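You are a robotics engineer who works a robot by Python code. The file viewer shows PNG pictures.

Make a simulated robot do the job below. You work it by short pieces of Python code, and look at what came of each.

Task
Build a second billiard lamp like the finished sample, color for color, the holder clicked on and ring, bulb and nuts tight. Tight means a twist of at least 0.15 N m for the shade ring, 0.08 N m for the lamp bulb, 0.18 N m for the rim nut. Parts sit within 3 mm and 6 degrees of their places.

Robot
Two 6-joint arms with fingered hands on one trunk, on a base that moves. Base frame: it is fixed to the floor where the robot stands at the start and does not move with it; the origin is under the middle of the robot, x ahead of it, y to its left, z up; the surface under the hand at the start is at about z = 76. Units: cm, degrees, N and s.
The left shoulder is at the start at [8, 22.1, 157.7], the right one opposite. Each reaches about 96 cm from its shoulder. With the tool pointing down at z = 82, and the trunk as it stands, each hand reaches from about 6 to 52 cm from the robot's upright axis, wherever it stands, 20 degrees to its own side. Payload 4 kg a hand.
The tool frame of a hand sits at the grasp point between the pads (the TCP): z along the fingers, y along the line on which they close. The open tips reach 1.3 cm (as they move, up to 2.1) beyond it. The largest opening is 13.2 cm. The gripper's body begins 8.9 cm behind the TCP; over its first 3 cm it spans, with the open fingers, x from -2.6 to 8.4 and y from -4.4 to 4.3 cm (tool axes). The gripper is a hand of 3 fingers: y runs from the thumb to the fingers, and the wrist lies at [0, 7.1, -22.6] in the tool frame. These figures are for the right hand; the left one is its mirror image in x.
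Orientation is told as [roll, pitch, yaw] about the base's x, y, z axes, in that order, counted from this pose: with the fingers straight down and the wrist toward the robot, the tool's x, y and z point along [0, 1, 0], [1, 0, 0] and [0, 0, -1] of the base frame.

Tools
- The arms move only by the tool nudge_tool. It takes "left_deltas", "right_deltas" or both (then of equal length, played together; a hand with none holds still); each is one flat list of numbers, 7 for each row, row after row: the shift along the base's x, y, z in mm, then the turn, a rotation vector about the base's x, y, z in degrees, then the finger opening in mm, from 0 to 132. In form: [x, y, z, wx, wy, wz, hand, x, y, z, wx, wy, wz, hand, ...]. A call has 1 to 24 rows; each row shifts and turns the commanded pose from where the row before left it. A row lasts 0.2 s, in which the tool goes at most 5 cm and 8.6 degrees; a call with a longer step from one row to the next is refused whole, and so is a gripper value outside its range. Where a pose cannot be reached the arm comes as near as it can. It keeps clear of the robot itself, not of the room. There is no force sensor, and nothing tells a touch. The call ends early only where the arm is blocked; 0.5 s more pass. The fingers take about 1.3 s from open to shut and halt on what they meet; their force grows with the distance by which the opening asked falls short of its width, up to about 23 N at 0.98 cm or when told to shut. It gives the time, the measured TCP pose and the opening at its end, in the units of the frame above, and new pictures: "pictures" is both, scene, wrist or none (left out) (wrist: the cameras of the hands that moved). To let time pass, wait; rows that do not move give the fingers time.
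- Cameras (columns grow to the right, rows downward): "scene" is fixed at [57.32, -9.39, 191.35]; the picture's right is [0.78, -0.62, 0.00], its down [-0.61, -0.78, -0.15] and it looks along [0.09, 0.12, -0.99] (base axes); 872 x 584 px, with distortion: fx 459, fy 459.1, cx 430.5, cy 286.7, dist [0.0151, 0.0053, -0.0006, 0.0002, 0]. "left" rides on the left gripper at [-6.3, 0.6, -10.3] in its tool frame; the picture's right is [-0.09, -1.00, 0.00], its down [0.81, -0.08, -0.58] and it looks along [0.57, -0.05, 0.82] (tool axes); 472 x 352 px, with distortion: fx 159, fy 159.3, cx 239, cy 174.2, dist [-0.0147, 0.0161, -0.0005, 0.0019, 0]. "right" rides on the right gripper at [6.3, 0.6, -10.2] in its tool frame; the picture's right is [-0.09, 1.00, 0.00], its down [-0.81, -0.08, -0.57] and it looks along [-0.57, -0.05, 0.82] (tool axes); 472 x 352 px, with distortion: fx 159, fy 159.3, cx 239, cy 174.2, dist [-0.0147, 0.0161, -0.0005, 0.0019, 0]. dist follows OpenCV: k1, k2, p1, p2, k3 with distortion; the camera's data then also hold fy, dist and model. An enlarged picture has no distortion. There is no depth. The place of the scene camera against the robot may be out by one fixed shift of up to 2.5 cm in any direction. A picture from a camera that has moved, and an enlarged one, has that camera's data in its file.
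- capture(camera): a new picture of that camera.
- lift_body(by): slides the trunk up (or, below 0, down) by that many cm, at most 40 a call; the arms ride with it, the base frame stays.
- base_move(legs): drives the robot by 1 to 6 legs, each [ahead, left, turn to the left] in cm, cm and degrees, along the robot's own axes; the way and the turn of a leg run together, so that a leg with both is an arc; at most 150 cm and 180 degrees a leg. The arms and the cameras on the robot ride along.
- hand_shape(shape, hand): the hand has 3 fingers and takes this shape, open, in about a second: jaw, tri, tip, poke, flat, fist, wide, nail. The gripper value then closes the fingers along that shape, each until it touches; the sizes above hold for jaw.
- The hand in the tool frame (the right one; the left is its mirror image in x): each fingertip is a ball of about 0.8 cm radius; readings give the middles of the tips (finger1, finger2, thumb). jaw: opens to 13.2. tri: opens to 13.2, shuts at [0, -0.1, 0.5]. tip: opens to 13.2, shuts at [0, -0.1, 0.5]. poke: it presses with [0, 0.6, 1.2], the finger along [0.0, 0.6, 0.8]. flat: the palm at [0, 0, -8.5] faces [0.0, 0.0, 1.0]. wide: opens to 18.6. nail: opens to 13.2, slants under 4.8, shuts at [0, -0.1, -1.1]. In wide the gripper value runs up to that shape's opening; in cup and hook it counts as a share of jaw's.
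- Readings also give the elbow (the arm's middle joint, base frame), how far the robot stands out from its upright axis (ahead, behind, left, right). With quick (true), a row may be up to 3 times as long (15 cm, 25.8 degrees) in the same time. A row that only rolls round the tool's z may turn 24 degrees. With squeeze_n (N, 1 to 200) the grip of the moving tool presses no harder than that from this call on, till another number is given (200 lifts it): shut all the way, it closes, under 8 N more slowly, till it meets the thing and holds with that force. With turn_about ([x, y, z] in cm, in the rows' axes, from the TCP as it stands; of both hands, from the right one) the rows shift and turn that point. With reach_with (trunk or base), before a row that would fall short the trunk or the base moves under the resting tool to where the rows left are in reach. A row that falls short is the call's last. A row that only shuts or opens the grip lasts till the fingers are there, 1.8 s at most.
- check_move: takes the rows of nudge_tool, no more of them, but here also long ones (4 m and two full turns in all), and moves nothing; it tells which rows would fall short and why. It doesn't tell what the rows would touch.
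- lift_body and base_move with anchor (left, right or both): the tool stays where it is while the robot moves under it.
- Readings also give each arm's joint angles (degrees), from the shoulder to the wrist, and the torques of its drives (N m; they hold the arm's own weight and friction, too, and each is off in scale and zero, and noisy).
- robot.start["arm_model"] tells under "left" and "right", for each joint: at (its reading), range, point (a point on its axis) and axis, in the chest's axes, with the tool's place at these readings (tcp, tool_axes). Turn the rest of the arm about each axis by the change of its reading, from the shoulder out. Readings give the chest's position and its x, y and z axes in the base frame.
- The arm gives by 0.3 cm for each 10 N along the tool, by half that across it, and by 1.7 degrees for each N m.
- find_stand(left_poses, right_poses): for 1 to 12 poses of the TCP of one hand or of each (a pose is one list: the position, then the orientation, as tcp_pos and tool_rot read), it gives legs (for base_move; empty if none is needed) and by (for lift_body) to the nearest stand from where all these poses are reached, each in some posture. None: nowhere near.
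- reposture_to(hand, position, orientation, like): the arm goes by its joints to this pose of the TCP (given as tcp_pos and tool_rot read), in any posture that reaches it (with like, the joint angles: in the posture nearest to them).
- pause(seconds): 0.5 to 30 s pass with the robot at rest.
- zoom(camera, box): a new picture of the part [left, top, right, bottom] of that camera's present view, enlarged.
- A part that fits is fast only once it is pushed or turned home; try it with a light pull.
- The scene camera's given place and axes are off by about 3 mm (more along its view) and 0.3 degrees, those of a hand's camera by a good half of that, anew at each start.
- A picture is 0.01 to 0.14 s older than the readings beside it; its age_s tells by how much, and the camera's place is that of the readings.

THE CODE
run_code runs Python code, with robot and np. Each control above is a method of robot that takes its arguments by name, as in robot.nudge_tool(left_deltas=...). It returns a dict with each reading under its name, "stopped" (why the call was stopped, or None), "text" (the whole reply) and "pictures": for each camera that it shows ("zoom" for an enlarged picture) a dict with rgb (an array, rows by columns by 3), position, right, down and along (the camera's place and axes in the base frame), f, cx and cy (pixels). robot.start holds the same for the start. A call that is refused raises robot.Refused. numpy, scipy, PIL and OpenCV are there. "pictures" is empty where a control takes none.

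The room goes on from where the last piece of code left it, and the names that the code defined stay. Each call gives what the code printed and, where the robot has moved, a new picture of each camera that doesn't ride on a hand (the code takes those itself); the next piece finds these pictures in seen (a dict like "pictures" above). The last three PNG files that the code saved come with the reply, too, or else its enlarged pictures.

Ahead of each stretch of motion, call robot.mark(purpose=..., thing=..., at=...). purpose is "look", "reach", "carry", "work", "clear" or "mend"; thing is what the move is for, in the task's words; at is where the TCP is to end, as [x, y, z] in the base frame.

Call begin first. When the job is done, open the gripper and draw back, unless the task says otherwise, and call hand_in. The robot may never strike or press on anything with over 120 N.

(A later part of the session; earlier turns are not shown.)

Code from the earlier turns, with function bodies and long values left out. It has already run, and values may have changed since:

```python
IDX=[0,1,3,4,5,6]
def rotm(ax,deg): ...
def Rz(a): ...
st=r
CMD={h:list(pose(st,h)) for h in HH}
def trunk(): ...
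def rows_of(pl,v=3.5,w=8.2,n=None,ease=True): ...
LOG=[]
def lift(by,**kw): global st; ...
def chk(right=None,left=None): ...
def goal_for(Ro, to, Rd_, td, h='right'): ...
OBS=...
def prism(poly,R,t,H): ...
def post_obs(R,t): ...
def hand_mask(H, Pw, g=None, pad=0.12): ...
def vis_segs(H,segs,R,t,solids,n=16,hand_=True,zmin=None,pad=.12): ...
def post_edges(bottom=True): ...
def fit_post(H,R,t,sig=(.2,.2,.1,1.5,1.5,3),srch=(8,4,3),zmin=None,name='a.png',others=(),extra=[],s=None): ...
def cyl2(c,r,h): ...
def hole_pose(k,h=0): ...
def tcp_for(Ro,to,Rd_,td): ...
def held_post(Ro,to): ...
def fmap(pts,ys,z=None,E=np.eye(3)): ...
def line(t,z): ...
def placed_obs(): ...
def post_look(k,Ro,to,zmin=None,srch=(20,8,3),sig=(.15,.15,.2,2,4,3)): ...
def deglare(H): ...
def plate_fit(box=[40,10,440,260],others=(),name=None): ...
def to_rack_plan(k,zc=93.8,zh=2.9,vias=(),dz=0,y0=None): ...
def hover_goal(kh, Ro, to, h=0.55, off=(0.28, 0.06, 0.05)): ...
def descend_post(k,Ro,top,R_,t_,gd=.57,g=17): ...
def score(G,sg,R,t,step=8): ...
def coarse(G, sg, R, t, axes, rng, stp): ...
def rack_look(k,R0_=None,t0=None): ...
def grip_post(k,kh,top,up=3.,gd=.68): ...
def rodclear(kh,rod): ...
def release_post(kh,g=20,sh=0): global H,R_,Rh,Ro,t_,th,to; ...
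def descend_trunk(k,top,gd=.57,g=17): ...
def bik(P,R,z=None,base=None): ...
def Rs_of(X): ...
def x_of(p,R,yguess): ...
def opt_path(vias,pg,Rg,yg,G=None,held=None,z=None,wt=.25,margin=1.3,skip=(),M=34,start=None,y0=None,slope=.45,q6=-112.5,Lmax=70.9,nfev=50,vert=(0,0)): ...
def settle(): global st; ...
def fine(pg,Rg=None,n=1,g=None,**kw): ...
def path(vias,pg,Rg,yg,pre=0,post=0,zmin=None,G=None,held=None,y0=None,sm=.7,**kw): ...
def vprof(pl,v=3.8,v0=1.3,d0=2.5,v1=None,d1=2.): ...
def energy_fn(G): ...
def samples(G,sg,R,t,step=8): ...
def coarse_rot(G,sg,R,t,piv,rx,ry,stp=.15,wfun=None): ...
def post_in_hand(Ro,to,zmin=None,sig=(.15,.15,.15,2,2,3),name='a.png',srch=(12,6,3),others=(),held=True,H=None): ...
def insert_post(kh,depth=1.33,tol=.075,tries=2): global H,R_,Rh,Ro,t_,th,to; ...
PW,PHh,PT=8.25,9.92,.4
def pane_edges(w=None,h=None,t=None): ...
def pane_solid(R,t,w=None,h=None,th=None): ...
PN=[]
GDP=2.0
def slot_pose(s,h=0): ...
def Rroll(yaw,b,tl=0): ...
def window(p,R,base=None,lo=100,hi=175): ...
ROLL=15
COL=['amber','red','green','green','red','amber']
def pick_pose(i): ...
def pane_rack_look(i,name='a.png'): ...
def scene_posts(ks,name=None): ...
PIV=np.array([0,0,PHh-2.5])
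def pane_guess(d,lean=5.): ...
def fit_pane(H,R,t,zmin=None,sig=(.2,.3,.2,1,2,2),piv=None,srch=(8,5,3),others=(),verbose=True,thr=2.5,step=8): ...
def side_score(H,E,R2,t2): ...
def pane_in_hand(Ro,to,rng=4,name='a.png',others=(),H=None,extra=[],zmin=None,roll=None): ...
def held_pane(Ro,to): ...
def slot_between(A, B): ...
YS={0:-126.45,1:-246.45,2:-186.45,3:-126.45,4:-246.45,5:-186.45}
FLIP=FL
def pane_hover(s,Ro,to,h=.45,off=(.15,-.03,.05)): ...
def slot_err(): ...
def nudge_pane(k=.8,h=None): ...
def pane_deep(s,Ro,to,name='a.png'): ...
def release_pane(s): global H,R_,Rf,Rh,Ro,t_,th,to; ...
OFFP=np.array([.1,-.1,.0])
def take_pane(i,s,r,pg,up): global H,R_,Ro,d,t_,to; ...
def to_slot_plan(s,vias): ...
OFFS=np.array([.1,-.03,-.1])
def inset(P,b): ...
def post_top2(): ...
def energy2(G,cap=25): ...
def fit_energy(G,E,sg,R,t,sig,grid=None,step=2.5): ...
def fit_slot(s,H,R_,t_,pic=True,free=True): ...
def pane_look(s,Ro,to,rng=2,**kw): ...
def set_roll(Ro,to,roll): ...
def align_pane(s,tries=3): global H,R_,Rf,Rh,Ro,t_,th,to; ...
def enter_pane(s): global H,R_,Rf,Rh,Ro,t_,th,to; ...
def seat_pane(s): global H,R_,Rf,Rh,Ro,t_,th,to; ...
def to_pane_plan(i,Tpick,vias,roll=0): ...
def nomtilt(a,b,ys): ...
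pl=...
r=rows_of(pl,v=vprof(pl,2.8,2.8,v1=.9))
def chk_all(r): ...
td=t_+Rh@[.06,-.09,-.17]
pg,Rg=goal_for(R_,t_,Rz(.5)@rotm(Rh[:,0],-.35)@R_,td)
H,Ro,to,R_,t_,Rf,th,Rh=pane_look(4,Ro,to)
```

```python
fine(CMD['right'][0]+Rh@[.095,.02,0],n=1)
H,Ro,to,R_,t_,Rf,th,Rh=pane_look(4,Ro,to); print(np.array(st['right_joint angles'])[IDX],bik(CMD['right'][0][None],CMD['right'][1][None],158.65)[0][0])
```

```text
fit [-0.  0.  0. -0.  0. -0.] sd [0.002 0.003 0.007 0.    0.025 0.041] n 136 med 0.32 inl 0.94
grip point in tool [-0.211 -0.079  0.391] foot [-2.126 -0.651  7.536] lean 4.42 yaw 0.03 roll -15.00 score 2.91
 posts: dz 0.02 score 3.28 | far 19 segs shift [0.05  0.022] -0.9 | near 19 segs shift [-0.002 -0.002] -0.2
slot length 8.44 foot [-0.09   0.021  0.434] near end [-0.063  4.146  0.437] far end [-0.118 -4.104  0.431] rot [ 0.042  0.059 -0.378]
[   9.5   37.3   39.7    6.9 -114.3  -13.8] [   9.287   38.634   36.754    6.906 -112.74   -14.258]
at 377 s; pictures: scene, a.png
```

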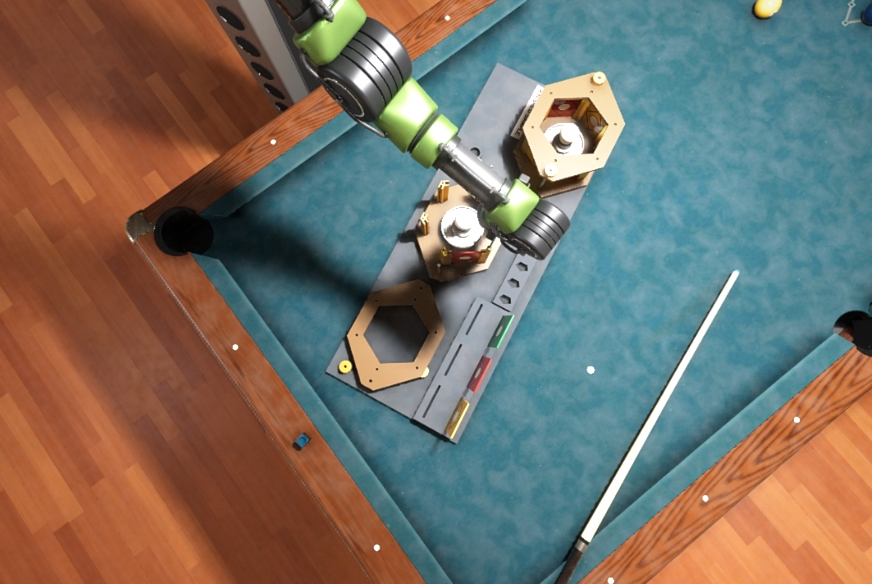

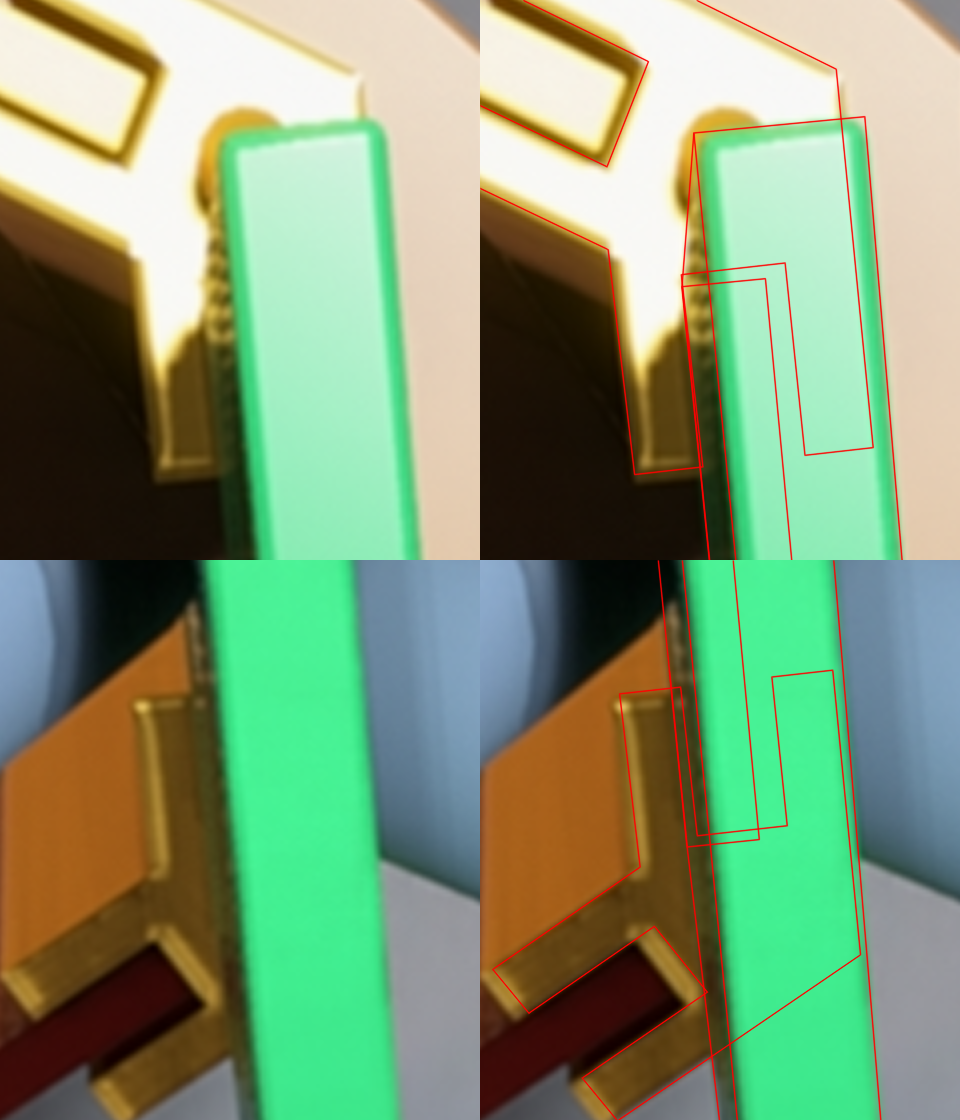

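```python
import inspect
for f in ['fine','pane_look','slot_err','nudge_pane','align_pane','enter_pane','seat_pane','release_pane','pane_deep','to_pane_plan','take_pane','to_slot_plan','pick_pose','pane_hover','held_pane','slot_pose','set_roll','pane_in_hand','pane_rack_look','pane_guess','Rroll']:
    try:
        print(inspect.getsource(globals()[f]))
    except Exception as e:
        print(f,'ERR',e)
```

```text
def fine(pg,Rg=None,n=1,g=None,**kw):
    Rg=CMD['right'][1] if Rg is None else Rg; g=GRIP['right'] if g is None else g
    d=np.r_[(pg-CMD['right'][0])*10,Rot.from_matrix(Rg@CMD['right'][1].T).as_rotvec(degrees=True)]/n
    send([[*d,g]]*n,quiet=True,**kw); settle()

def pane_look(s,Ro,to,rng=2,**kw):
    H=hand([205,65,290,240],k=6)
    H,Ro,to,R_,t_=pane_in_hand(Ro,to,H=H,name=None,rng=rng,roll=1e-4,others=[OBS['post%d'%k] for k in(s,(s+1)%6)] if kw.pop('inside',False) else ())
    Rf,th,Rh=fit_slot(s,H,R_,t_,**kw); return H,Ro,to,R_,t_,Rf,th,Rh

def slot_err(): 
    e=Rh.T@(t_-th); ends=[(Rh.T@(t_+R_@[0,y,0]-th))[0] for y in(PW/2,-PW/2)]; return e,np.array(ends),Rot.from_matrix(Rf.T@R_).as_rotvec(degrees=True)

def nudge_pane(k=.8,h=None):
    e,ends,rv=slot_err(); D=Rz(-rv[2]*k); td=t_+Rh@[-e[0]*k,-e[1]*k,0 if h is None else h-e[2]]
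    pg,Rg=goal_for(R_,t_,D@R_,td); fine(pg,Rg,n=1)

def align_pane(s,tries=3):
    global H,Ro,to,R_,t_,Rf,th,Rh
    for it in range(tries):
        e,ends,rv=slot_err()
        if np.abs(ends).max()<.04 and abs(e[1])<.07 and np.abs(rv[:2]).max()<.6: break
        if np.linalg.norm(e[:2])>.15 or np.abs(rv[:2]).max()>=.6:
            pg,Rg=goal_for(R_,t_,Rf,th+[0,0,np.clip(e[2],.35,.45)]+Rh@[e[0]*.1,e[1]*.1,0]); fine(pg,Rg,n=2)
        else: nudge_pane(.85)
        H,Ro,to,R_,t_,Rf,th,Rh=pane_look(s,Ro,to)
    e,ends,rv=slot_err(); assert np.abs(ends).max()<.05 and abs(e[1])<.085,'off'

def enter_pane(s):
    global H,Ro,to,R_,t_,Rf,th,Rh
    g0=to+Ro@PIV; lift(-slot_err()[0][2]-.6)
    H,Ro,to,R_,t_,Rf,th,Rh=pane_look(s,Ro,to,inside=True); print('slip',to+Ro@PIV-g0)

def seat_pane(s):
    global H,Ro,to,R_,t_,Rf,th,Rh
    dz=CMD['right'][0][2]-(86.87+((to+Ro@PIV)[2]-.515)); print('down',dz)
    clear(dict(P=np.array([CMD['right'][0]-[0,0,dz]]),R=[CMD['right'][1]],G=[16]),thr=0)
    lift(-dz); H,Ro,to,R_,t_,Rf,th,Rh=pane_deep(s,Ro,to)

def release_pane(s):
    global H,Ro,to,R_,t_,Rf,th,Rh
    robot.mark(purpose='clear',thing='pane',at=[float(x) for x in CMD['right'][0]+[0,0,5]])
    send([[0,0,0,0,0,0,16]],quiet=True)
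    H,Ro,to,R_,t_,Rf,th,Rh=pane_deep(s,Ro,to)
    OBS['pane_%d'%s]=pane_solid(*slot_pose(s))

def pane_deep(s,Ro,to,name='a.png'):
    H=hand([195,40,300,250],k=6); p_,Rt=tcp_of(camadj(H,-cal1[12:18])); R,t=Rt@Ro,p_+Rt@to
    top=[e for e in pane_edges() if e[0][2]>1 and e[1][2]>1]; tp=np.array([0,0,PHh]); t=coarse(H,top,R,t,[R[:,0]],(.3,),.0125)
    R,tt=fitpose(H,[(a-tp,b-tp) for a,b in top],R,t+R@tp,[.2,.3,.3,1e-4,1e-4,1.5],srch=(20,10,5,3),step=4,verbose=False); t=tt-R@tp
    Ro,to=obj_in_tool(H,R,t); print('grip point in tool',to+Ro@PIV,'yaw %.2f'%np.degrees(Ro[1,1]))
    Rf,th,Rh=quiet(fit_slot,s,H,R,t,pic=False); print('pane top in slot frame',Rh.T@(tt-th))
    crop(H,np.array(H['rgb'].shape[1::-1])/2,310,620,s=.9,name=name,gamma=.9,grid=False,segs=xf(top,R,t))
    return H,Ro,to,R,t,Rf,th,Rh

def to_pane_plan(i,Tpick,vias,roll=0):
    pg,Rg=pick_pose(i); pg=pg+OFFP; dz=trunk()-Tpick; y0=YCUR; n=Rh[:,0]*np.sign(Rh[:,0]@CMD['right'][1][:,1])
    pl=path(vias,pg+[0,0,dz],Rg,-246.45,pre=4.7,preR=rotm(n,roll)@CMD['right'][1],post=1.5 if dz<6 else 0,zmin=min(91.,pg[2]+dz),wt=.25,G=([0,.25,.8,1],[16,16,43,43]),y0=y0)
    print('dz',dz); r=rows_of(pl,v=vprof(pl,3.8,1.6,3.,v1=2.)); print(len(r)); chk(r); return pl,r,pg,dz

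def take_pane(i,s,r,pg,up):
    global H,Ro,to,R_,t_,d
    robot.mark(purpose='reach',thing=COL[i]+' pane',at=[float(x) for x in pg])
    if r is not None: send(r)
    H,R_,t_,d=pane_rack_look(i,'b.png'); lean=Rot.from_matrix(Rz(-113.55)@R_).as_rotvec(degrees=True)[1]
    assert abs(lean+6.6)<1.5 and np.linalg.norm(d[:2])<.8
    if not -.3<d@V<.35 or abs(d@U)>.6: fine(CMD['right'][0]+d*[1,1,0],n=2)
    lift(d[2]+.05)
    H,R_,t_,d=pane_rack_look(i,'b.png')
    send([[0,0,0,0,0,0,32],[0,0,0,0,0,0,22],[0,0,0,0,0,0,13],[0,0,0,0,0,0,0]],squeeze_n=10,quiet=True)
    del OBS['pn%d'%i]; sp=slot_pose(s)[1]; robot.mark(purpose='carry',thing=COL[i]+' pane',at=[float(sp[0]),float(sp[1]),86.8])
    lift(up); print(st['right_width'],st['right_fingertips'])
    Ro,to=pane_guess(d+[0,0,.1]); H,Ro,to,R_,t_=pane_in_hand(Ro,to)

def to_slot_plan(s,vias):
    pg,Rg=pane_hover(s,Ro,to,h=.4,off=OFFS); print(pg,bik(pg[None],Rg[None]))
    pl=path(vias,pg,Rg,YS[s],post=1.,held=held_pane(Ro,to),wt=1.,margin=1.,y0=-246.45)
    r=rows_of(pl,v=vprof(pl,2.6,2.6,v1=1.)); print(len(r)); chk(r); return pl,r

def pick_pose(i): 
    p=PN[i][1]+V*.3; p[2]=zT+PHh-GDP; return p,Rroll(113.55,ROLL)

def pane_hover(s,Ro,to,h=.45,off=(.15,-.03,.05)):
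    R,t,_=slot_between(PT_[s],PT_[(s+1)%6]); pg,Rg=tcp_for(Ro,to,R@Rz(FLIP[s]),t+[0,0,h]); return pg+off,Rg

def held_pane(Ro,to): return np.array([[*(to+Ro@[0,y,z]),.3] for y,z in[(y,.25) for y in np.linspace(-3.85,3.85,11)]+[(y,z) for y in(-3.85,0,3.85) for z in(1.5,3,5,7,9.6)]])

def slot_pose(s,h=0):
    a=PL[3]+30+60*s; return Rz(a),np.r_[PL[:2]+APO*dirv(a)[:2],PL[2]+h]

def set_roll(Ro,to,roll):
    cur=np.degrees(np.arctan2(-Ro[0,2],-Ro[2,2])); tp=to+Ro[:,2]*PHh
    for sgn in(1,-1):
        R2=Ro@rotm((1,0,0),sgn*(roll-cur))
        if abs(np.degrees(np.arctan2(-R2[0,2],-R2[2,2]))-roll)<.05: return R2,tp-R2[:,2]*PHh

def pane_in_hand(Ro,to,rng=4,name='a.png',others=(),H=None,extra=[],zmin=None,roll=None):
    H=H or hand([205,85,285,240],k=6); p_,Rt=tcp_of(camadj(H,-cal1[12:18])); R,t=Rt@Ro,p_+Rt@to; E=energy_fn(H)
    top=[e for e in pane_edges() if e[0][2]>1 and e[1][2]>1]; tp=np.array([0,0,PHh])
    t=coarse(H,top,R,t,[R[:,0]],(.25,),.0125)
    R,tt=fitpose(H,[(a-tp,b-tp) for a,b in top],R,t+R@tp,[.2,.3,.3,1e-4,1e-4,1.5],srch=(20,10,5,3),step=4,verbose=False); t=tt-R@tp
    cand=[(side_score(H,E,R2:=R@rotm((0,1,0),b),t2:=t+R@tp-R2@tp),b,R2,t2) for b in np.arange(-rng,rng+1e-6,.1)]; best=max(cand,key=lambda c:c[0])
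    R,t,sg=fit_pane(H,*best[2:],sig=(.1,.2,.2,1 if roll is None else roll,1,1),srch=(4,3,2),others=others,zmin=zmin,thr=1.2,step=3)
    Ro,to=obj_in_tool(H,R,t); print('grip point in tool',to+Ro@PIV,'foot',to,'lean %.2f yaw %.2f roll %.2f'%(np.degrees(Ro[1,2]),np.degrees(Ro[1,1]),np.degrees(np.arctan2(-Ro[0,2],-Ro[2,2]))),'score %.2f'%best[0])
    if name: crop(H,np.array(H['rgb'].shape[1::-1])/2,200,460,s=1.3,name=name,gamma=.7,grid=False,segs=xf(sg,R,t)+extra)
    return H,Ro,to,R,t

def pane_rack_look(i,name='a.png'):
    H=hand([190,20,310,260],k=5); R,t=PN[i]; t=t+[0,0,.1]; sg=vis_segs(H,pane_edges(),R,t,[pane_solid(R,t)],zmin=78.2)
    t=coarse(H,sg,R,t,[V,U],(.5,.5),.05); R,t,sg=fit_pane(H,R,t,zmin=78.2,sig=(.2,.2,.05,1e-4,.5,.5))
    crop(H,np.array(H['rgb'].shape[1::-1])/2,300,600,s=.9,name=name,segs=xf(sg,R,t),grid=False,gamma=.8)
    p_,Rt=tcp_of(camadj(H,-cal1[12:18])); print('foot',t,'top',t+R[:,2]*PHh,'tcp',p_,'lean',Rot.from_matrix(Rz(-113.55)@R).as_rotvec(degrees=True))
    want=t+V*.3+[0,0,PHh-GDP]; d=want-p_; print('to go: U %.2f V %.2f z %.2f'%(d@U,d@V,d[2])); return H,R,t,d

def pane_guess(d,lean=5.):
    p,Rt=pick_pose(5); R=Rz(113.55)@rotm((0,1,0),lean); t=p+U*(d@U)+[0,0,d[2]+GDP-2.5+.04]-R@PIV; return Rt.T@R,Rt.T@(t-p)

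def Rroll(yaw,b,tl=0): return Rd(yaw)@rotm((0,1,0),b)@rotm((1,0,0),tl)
at 377 s; pictures: none, as the robot has not moved
```

```python
print(slot_err())
robot.mark(purpose='carry',thing='green pane',at=[float(x) for x in CMD['right'][0]-[0,0,2.4]])
fine(CMD['right'][0]+Rh@[.06,-.02,0],n=1)
H,Ro,to,R_,t_,Rf,th,Rh=pane_look(4,Ro,to)
print(slot_err())
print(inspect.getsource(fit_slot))
```

```text
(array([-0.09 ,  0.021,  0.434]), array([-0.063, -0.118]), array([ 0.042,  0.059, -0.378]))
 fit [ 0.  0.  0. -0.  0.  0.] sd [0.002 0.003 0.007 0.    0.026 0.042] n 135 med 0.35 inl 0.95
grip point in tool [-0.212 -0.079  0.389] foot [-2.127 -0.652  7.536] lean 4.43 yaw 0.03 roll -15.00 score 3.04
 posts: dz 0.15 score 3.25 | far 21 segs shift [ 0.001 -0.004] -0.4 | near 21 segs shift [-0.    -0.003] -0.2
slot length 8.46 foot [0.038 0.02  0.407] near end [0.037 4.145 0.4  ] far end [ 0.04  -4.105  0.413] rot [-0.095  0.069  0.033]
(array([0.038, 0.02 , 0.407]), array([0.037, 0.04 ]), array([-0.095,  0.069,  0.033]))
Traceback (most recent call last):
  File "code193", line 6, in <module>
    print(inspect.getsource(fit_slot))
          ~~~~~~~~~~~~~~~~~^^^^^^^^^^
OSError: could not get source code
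at 378 s; pictures: scene, a.png
```

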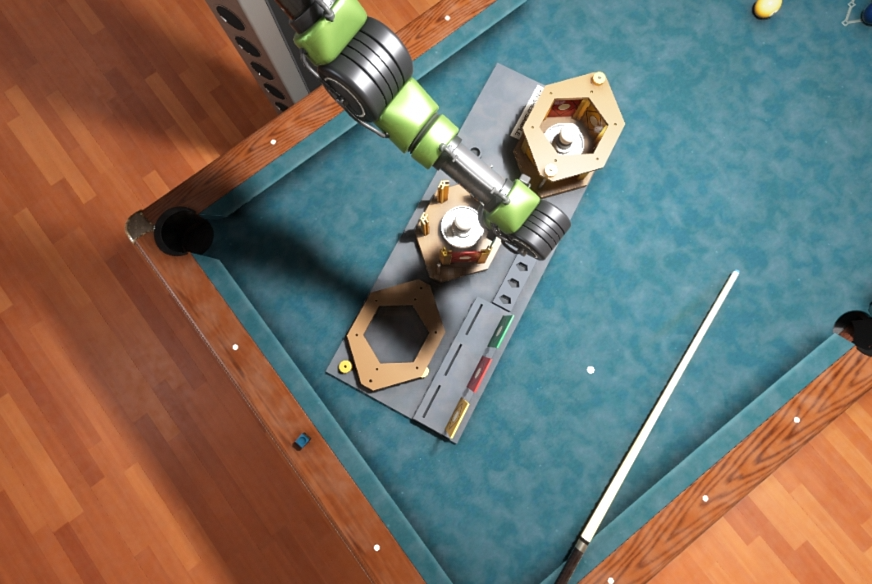

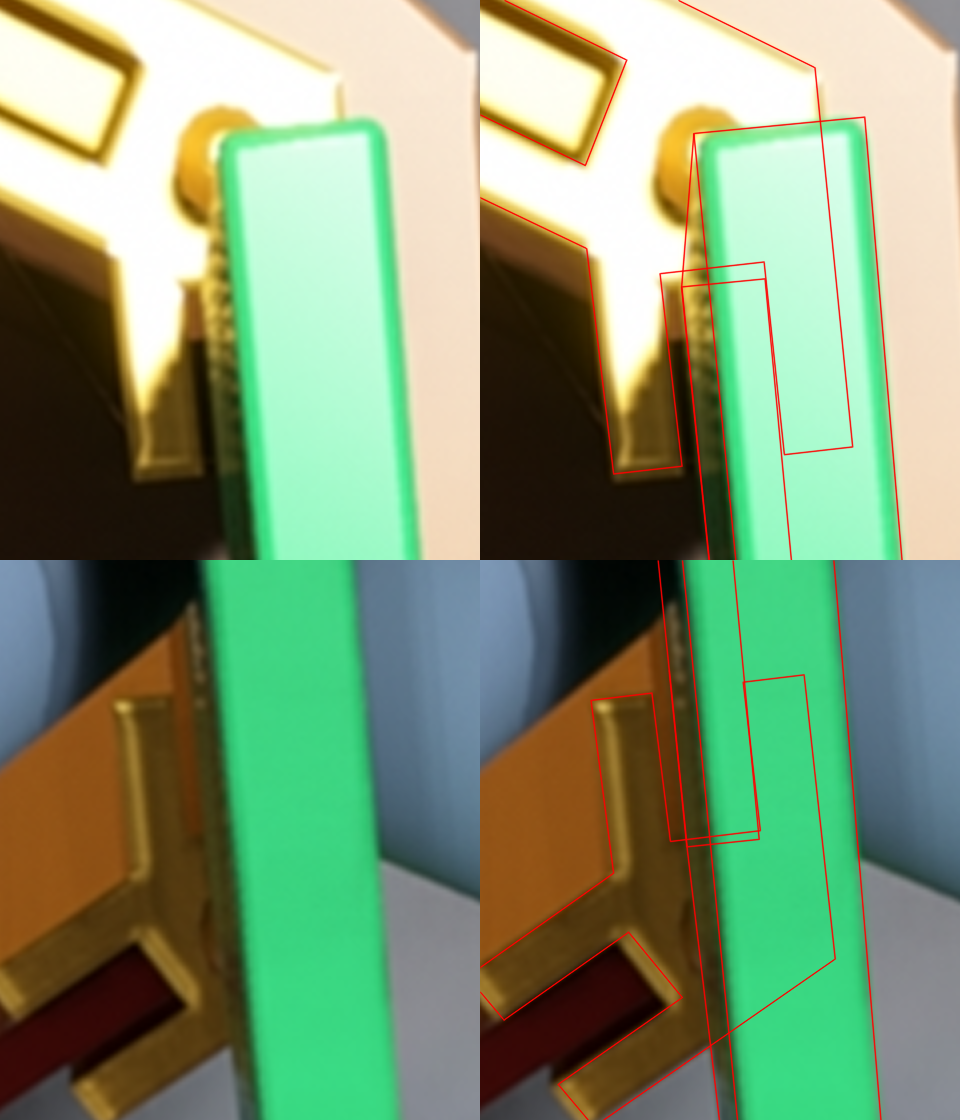

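```python
enter_pane(4); print(slot_err())
```

```text
t 379.0 right [85.87  1.96 96.15] [15.0, -4.4, -66.4] w 0.09 | dev [0.058 0.183 0.226] [ 0.023  0.206 -0.365] | trunk 157.82 q [   9.5   37.7   38.6    6.9 -113.6  -13.8] tq [-1.56 19.69  6.34  0.59 -0.55 -0.02]
 fit [ 0.     0.    -0.    -0.     0.     0.001] sd [0.002 0.003 0.007 0.    0.028 0.047] n 119 med 0.37 inl 0.95
grip point in tool [-0.203 -0.078  0.382] foot [-2.118 -0.645  7.528] lean 4.38 yaw 0.05 roll -15.01 score 2.89
 posts: dz 0.16 score 3.25 | far 19 segs shift [-0.004 -0.018] -1.2 | near 19 segs shift [ 0.001 -0.005] -0.4
slot length 8.48 foot [-0.052  0.031 -0.67 ] near end [-0.046  4.156 -0.675] far end [-0.059 -4.093 -0.666] rot [-0.067  0.046 -0.081]
slip [ 0.009  0.001 -0.007]
(array([-0.052,  0.031, -0.67 ]), array([-0.046, -0.059]), array([-0.067,  0.046, -0.081]))
at 379 s; pictures: scene, a.png
```

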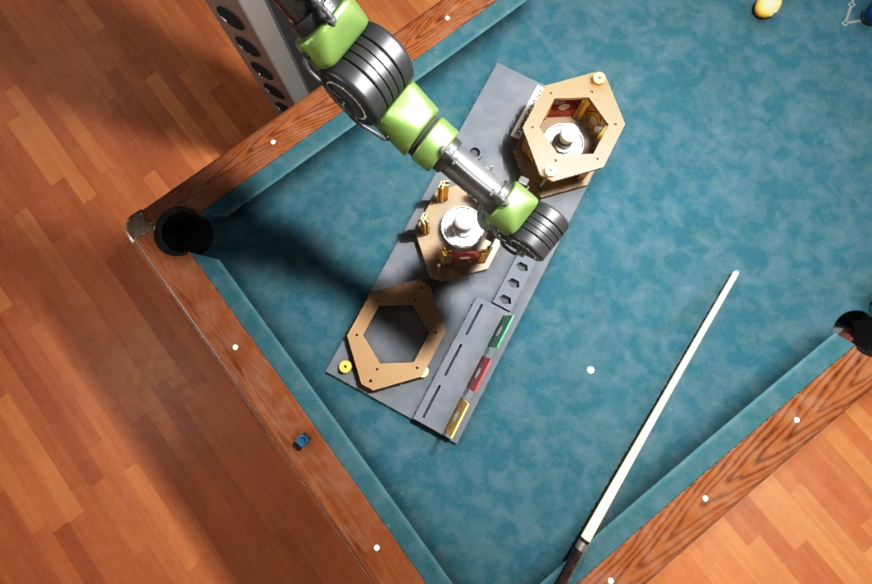

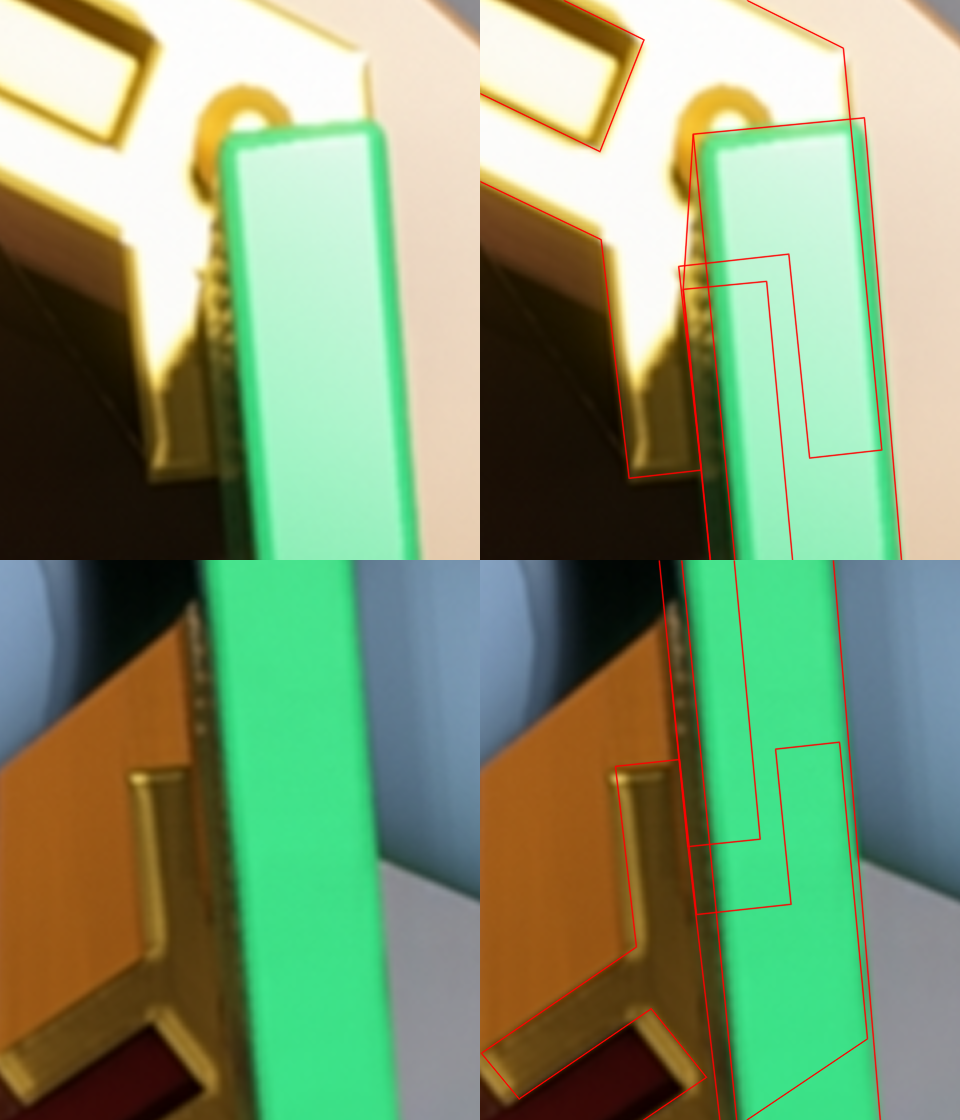

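```python
seat_pane(4)
```

```text
down 9.186554811641301
clear {'post5': (1.47, 0.0, 0)}
t 380.8 right [85.8   2.08 87.08] [15.0, -4.4, -66.4] w 0.01 | dev [-0.012  0.303  0.343] [ 0.023  0.206 -0.365] | trunk 148.43 q [   9.5   37.6   39.1    6.9 -114.   -13.8] tq [-1.56 20.09  6.57  0.58 -0.57 -0.08]
grip point in tool [-0.142 -0.14   0.355] yaw 0.65
 posts: dz 0.15 score 3.20 | far 29 segs shift [0.012 0.02 ] 0.1 | near 26 segs shift [ 0.    -0.001] 0.0
slot length 8.44 foot [-0.067  0.062 -9.758] near end [-0.071  4.187 -9.763] far end [-0.063 -4.063 -9.753] rot [-0.076  0.032  0.066]
pane top in slot frame [-0.06   0.076  0.161]
at 381 s; pictures: scene, a.png
```

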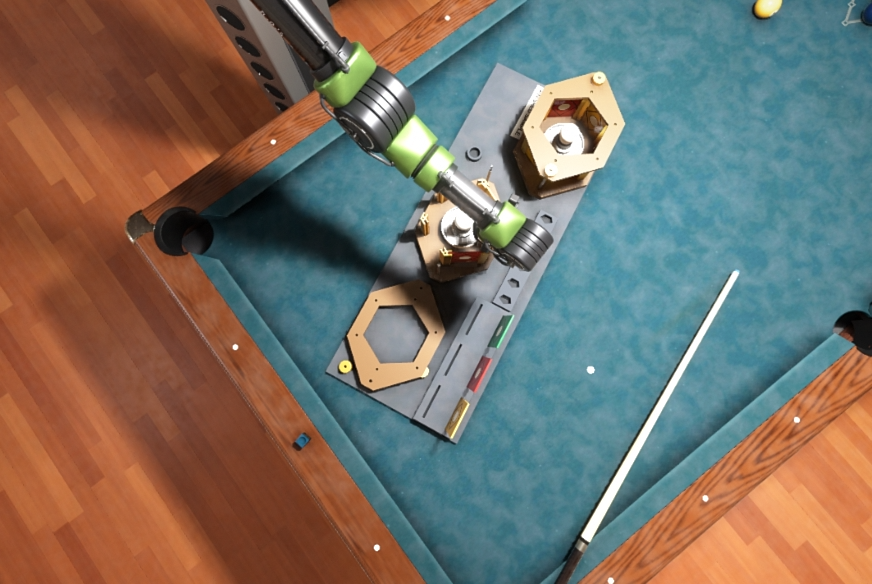

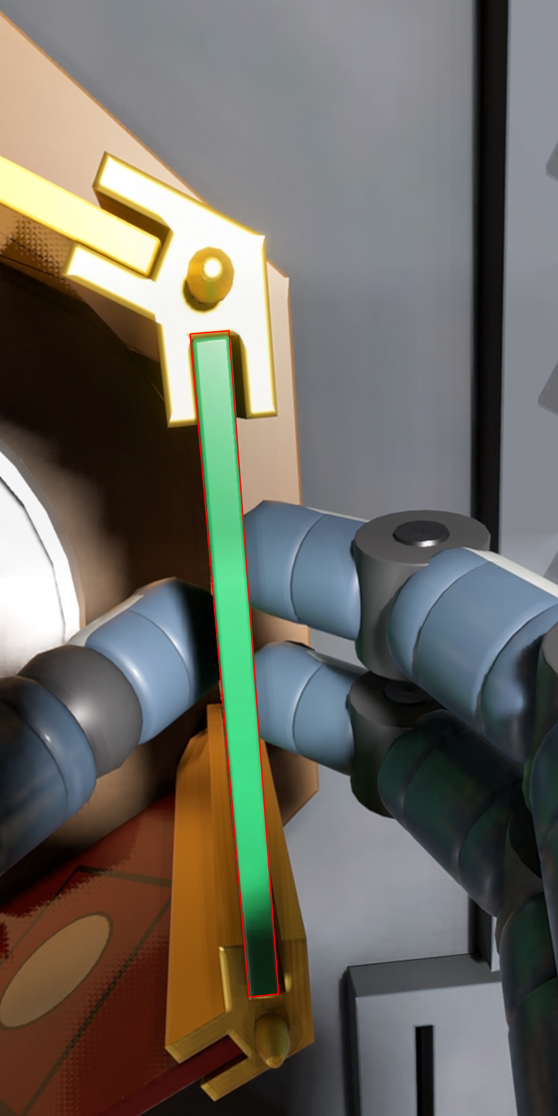

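```python
release_pane(4); YCUR=-66.45
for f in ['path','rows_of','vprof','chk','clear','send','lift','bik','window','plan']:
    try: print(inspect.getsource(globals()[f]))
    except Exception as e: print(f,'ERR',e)
print(FLIP,YS,COL,ROLL,OFFP,OFFS,GDP,PHh,PIV,list(OBS))
```

```text
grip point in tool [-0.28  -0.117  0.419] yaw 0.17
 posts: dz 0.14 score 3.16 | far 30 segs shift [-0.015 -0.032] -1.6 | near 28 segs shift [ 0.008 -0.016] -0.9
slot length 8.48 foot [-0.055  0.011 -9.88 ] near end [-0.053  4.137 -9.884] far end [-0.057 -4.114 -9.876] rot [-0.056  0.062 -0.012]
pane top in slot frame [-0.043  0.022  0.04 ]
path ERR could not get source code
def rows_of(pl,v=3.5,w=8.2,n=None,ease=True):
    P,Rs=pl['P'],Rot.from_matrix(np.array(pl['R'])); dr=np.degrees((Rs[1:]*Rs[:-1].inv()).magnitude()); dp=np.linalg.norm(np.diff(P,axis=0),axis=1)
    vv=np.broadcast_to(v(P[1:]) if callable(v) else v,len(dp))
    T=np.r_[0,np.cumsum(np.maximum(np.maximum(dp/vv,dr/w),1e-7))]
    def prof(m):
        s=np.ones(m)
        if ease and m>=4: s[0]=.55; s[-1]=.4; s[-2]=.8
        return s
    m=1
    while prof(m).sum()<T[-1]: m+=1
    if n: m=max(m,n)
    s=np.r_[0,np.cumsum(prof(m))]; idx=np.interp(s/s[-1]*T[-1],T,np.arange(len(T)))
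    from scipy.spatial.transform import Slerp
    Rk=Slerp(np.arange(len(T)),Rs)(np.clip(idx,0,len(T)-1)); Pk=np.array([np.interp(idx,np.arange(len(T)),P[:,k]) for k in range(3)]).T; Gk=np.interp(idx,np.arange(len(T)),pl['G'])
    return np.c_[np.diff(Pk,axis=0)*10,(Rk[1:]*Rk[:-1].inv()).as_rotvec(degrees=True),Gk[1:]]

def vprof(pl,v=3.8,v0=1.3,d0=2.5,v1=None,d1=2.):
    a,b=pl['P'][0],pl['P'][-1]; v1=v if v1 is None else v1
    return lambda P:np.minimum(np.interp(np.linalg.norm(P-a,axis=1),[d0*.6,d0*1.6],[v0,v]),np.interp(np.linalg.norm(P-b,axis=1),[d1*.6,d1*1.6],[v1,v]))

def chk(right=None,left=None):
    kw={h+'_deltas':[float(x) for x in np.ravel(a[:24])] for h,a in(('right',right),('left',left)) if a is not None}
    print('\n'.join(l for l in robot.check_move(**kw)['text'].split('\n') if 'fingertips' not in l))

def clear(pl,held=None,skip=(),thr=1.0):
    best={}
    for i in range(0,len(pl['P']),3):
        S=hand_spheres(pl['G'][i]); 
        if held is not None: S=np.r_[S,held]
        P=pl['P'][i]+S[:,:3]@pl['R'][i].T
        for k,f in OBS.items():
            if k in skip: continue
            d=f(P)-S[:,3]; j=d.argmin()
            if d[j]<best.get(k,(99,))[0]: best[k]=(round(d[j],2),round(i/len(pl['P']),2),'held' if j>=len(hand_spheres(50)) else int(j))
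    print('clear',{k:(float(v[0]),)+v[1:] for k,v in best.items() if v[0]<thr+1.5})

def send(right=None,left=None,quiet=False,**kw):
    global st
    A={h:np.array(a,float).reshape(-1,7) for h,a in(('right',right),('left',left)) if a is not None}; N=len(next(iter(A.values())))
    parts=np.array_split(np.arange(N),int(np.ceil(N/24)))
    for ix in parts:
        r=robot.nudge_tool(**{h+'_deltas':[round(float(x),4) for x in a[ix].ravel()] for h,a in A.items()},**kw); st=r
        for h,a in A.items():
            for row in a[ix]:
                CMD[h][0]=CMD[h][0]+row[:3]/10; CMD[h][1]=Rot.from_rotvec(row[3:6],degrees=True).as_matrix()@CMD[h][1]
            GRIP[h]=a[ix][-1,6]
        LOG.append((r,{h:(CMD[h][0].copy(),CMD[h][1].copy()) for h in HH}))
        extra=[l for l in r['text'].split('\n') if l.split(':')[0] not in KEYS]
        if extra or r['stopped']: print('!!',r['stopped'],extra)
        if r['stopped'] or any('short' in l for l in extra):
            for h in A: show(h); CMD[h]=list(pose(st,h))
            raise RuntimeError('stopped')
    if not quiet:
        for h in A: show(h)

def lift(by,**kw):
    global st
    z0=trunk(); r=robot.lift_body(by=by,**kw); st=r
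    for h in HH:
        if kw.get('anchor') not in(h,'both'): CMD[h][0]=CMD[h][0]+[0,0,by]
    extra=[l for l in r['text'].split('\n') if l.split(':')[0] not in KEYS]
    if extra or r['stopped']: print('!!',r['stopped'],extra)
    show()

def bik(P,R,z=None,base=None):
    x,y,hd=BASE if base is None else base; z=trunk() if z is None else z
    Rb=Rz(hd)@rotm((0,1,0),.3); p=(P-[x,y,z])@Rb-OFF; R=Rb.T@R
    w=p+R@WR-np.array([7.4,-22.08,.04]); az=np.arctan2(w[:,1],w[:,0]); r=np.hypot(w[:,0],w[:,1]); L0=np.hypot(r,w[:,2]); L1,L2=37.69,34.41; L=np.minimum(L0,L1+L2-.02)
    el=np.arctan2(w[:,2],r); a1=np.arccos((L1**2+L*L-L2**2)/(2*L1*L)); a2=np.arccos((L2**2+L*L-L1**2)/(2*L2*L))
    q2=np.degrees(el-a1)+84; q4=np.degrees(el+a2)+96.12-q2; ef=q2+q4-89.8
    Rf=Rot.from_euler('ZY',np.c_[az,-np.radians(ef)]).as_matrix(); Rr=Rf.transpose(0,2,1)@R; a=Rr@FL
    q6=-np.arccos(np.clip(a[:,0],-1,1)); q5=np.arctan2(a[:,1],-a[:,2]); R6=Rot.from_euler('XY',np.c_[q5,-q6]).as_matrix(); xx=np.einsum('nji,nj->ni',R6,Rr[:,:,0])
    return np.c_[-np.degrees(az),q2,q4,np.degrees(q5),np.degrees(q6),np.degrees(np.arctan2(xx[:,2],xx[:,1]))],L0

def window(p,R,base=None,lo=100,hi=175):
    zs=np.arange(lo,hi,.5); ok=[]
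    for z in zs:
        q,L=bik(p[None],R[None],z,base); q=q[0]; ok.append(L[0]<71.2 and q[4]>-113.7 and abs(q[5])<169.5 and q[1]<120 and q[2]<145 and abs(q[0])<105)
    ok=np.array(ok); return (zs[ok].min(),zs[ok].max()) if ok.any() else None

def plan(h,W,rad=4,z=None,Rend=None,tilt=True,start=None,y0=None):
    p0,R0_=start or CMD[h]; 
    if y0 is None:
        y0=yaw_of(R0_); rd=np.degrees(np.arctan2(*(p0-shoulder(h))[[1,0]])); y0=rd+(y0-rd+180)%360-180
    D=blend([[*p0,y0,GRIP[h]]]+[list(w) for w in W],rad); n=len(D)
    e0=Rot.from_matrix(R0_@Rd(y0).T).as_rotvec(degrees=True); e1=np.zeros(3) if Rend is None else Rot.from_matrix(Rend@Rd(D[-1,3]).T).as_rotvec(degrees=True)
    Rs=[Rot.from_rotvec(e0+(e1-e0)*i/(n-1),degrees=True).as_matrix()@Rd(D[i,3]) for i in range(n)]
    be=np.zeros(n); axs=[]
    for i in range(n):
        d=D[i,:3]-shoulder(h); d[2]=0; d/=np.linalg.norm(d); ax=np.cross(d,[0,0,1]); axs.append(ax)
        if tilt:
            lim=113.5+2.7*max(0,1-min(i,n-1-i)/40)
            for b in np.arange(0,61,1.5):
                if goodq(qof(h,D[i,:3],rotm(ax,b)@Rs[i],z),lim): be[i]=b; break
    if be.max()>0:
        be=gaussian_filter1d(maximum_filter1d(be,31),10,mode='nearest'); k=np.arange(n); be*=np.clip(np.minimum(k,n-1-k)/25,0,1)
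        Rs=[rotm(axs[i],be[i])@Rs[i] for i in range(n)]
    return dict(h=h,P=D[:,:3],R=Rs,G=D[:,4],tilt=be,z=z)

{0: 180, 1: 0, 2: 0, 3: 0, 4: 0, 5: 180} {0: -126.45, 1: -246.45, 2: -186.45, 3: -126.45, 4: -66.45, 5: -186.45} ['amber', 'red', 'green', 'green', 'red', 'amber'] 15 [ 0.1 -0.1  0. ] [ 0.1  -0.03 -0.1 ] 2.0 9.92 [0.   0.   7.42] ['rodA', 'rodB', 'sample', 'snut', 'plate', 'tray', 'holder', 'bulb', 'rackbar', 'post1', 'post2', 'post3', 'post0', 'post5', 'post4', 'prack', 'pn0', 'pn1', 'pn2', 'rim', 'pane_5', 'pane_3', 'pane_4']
at 382 s; pictures: scene, a.png
```

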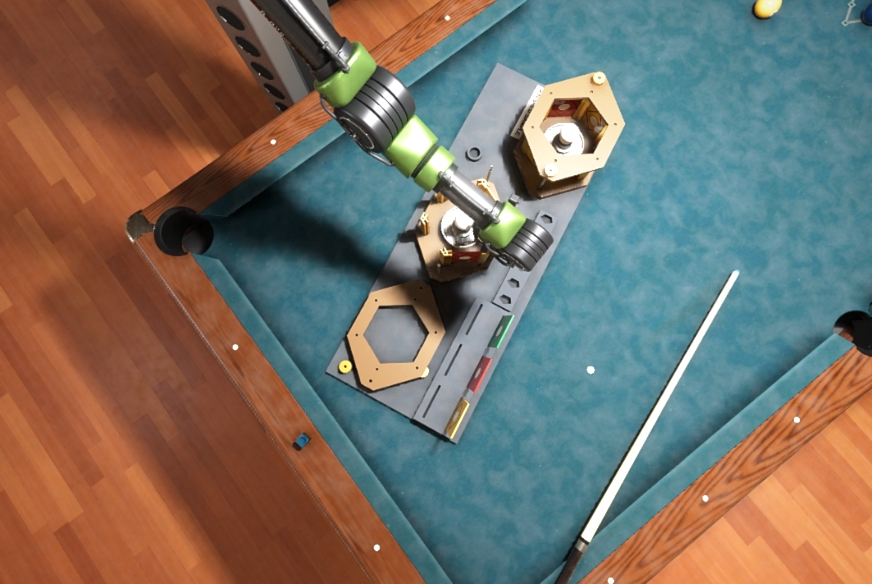

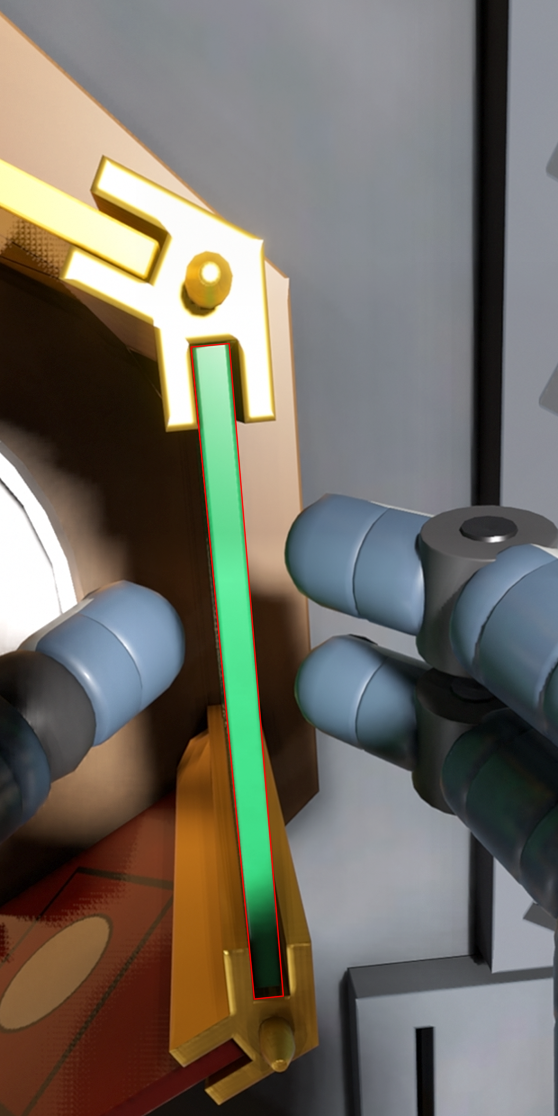

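```python
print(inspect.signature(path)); print(trunk(),CMD['right'][0])
for i in (2,1,0): print(i,PN[i][1])
for roll in (-15,-10,-20):
    ROLL=roll
    pg,Rg=pick_pose(2)
    print('roll',roll,'pick',pg,window(pg,Rg))
    for z in (132,136,138,140,142): print('  ',z,[np.round(a,1) for a in bik(pg[None],Rg[None],z)])
    p,Rt=pick_pose(2); R=Rz(113.55)@rotm((0,1,0),5.); t=p+[0,0,GDP-2.5+.04]-R@PIV; Ro_,to_=Rt.T@R,Rt.T@(t-p)
    ph,Rh_=pane_hover(1,Ro_,to_,h=.4,off=OFFS)
    print(' hover',ph,window(ph,Rh_))
    for z in (150,152,154,156,158): print('  ',z,[np.round(a,1) for a in bik(ph[None],Rh_[None],z)])
ROLL=-15
```

```text
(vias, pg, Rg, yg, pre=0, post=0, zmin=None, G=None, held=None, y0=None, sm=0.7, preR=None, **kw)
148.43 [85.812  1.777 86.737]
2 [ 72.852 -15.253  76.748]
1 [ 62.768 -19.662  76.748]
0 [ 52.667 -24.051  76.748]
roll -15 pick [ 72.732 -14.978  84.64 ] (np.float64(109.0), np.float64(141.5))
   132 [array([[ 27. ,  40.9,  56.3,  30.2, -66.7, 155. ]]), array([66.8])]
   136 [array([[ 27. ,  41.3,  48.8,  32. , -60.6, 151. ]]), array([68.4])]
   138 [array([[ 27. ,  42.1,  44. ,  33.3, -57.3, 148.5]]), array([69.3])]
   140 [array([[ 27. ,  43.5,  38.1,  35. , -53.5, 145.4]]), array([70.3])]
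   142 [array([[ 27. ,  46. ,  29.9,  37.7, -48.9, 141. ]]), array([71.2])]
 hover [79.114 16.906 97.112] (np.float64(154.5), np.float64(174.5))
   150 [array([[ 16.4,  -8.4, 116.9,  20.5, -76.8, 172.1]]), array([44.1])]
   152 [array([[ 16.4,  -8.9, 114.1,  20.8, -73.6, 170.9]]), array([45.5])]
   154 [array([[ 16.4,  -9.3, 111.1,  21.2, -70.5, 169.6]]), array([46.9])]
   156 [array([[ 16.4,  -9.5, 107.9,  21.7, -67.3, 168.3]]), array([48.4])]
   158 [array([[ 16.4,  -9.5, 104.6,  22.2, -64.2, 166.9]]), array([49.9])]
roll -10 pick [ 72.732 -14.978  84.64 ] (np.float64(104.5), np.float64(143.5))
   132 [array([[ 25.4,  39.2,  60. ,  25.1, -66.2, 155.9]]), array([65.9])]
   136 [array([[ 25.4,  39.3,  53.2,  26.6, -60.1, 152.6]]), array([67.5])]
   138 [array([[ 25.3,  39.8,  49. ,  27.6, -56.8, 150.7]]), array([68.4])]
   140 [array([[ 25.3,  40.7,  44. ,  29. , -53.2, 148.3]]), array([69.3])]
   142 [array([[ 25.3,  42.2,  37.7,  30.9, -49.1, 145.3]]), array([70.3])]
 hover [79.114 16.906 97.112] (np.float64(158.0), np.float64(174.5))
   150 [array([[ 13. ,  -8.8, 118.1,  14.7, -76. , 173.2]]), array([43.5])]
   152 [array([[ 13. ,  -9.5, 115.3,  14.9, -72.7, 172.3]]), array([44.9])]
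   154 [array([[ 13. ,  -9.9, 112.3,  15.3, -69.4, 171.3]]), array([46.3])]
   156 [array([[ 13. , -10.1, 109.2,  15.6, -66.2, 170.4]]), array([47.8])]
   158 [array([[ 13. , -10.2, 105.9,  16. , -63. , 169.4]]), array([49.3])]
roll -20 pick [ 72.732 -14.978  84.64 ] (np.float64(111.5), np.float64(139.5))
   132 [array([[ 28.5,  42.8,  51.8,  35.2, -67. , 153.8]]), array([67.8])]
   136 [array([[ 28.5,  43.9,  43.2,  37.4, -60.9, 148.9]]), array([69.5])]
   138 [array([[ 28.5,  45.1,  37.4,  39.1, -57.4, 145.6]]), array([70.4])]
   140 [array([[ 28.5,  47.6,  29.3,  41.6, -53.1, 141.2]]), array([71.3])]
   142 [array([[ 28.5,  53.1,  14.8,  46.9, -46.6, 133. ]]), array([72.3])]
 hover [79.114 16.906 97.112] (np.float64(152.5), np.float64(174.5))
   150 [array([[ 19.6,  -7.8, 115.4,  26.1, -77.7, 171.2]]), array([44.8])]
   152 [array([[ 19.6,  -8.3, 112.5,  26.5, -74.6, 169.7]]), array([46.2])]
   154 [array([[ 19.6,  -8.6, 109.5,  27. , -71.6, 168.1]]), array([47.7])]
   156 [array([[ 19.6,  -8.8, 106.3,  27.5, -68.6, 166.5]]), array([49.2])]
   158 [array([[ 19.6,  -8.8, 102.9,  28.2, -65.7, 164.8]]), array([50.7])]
at 382 s; pictures: none, as the robot has not moved
```

```python
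lift(4.7)
pg,Rg=pick_pose(2); pg=pg+OFFP; Tp=139.5; dz=trunk()-Tp
pl=path([[80,-7,93]],pg+[0,0,dz],Rg,-246.45,pre=0,post=0,zmin=91.,wt=.25,G=([0,.25,.8,1],[16,16,43,43]),y0=YCUR)
r=rows_of(pl,v=vprof(pl,3.8,1.6,3.,v1=2.)); print(len(r),dz); chk(r); print(np.round(r,1))
```

```text
t 383.3 right [85.79  2.01 91.58] [15.0, -4.4, -66.4] w 1.52 | dev [-0.022  0.233  0.143] [ 0.023  0.206 -0.365] | trunk 153.07 q [   9.5   37.3   40.     7.  -114.5  -13.7] tq [-1.05 19.94  6.62  0.49 -0.49  0.01]
Traceback (most recent call last):
  File "code198", line 3, in <module>
    pl=path([[80,-7,93]],pg+[0,0,dz],Rg,-246.45,pre=0,post=0,zmin=91.,wt=.25,G=([0,.25,.8,1],[16,16,43,43]),y0=YCUR)
  File "code70", line 8, in quiet
    with contextlib.redirect_stdout(b): r=f(*a,**k)
                                          ~^^^^^^^^
ValueError: setting an array element with a sequence. The requested array has an inhomogeneous shape after 1 dimensions. The detected shape was (3,) + inhomogeneous part.
at 383 s; pictures: scene
```

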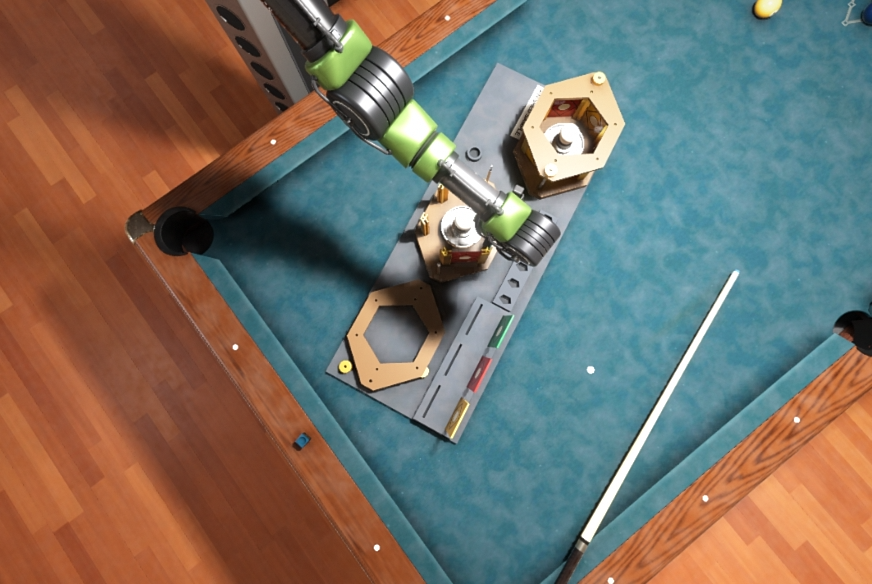

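```python
pl=path([[80,-6,95,-156]],pg+[0,0,dz],Rg,-246.45,pre=0,post=0,zmin=91.,wt=.25,G=([0,.25,.8,1],[16,16,43,43]),y0=YCUR)
r=rows_of(pl,v=vprof(pl,3.8,1.6,3.,v1=2.)); print(len(r),dz); chk(r); print(np.round(r,1))
```

```text
right out of reach 0 tilt 2 qmin [   9.   39.   36.    7. -113.  -14.] qmax [ 27.  43.  40.  42. -54. 146.] jump 0.8
clear {'pane_4': (1.34, 0.04, 38)}
right out of reach 0 tilt 2 qmin [   9.   39.   36.    7. -113.  -14.] qmax [ 27.  43.  40.  42. -54. 146.] jump 0.6
clear {'pane_4': (1.34, 0.04, 38)}
24 13.569999999999993
every row is in reach
[[-3.2 -4.4  1.4  0.3  1.  -4.3 16. ]
 [-5.8 -7.8  2.9  0.4  1.7 -7.9 16. ]
 [-6.  -7.2  3.5  0.4  1.5 -7.9 16. ]
 [-5.9 -7.2  3.4  0.4  1.4 -7.9 16. ]
 [-5.8 -7.4  3.1  0.5  1.3 -7.9 16. ]
 [-5.7 -7.4  3.   0.6  1.2 -8.  16.2]
 [-5.7 -7.4  2.9  0.7  1.1 -8.  18. ]
 [-5.6 -7.4  2.9  0.8  0.9 -8.  20.2]
 [-5.6 -7.4  2.9  0.9  0.8 -8.  22.3]
 [-5.6 -7.3  2.9  1.   0.7 -8.  24.4]
 [-5.6 -7.3  2.9  1.1  0.5 -8.  26.6]
 [-5.6 -7.3  2.9  1.1  0.4 -8.  28.7]
 [-5.6 -7.3  2.9  1.2  0.2 -8.  30.8]
 [-5.6 -7.3  2.9  1.2  0.  -8.  32.9]
 [-5.6 -7.3  2.9  1.2 -0.1 -8.  35.1]
 [-5.6 -7.3  2.9  1.2 -0.3 -8.  37.2]
 [-5.6 -7.4  2.9  1.2 -0.4 -8.  39.3]
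 [-5.7 -7.4  2.9  1.1 -0.6 -8.  41.5]
 [-5.7 -7.4  2.9  1.1 -0.7 -8.  43. ]
 [-5.7 -7.5  3.   1.1 -0.9 -7.9 43. ]
 [-5.7 -7.5  3.   1.1 -1.  -7.9 43. ]
 [-5.8 -7.5  3.   1.1 -1.1 -7.9 43. ]
 [-4.6 -6.1  2.4  1.  -1.  -6.3 43. ]
 [-2.3 -3.   1.2  0.5 -0.5 -3.1 43. ]]
at 383 s; pictures: scene
```

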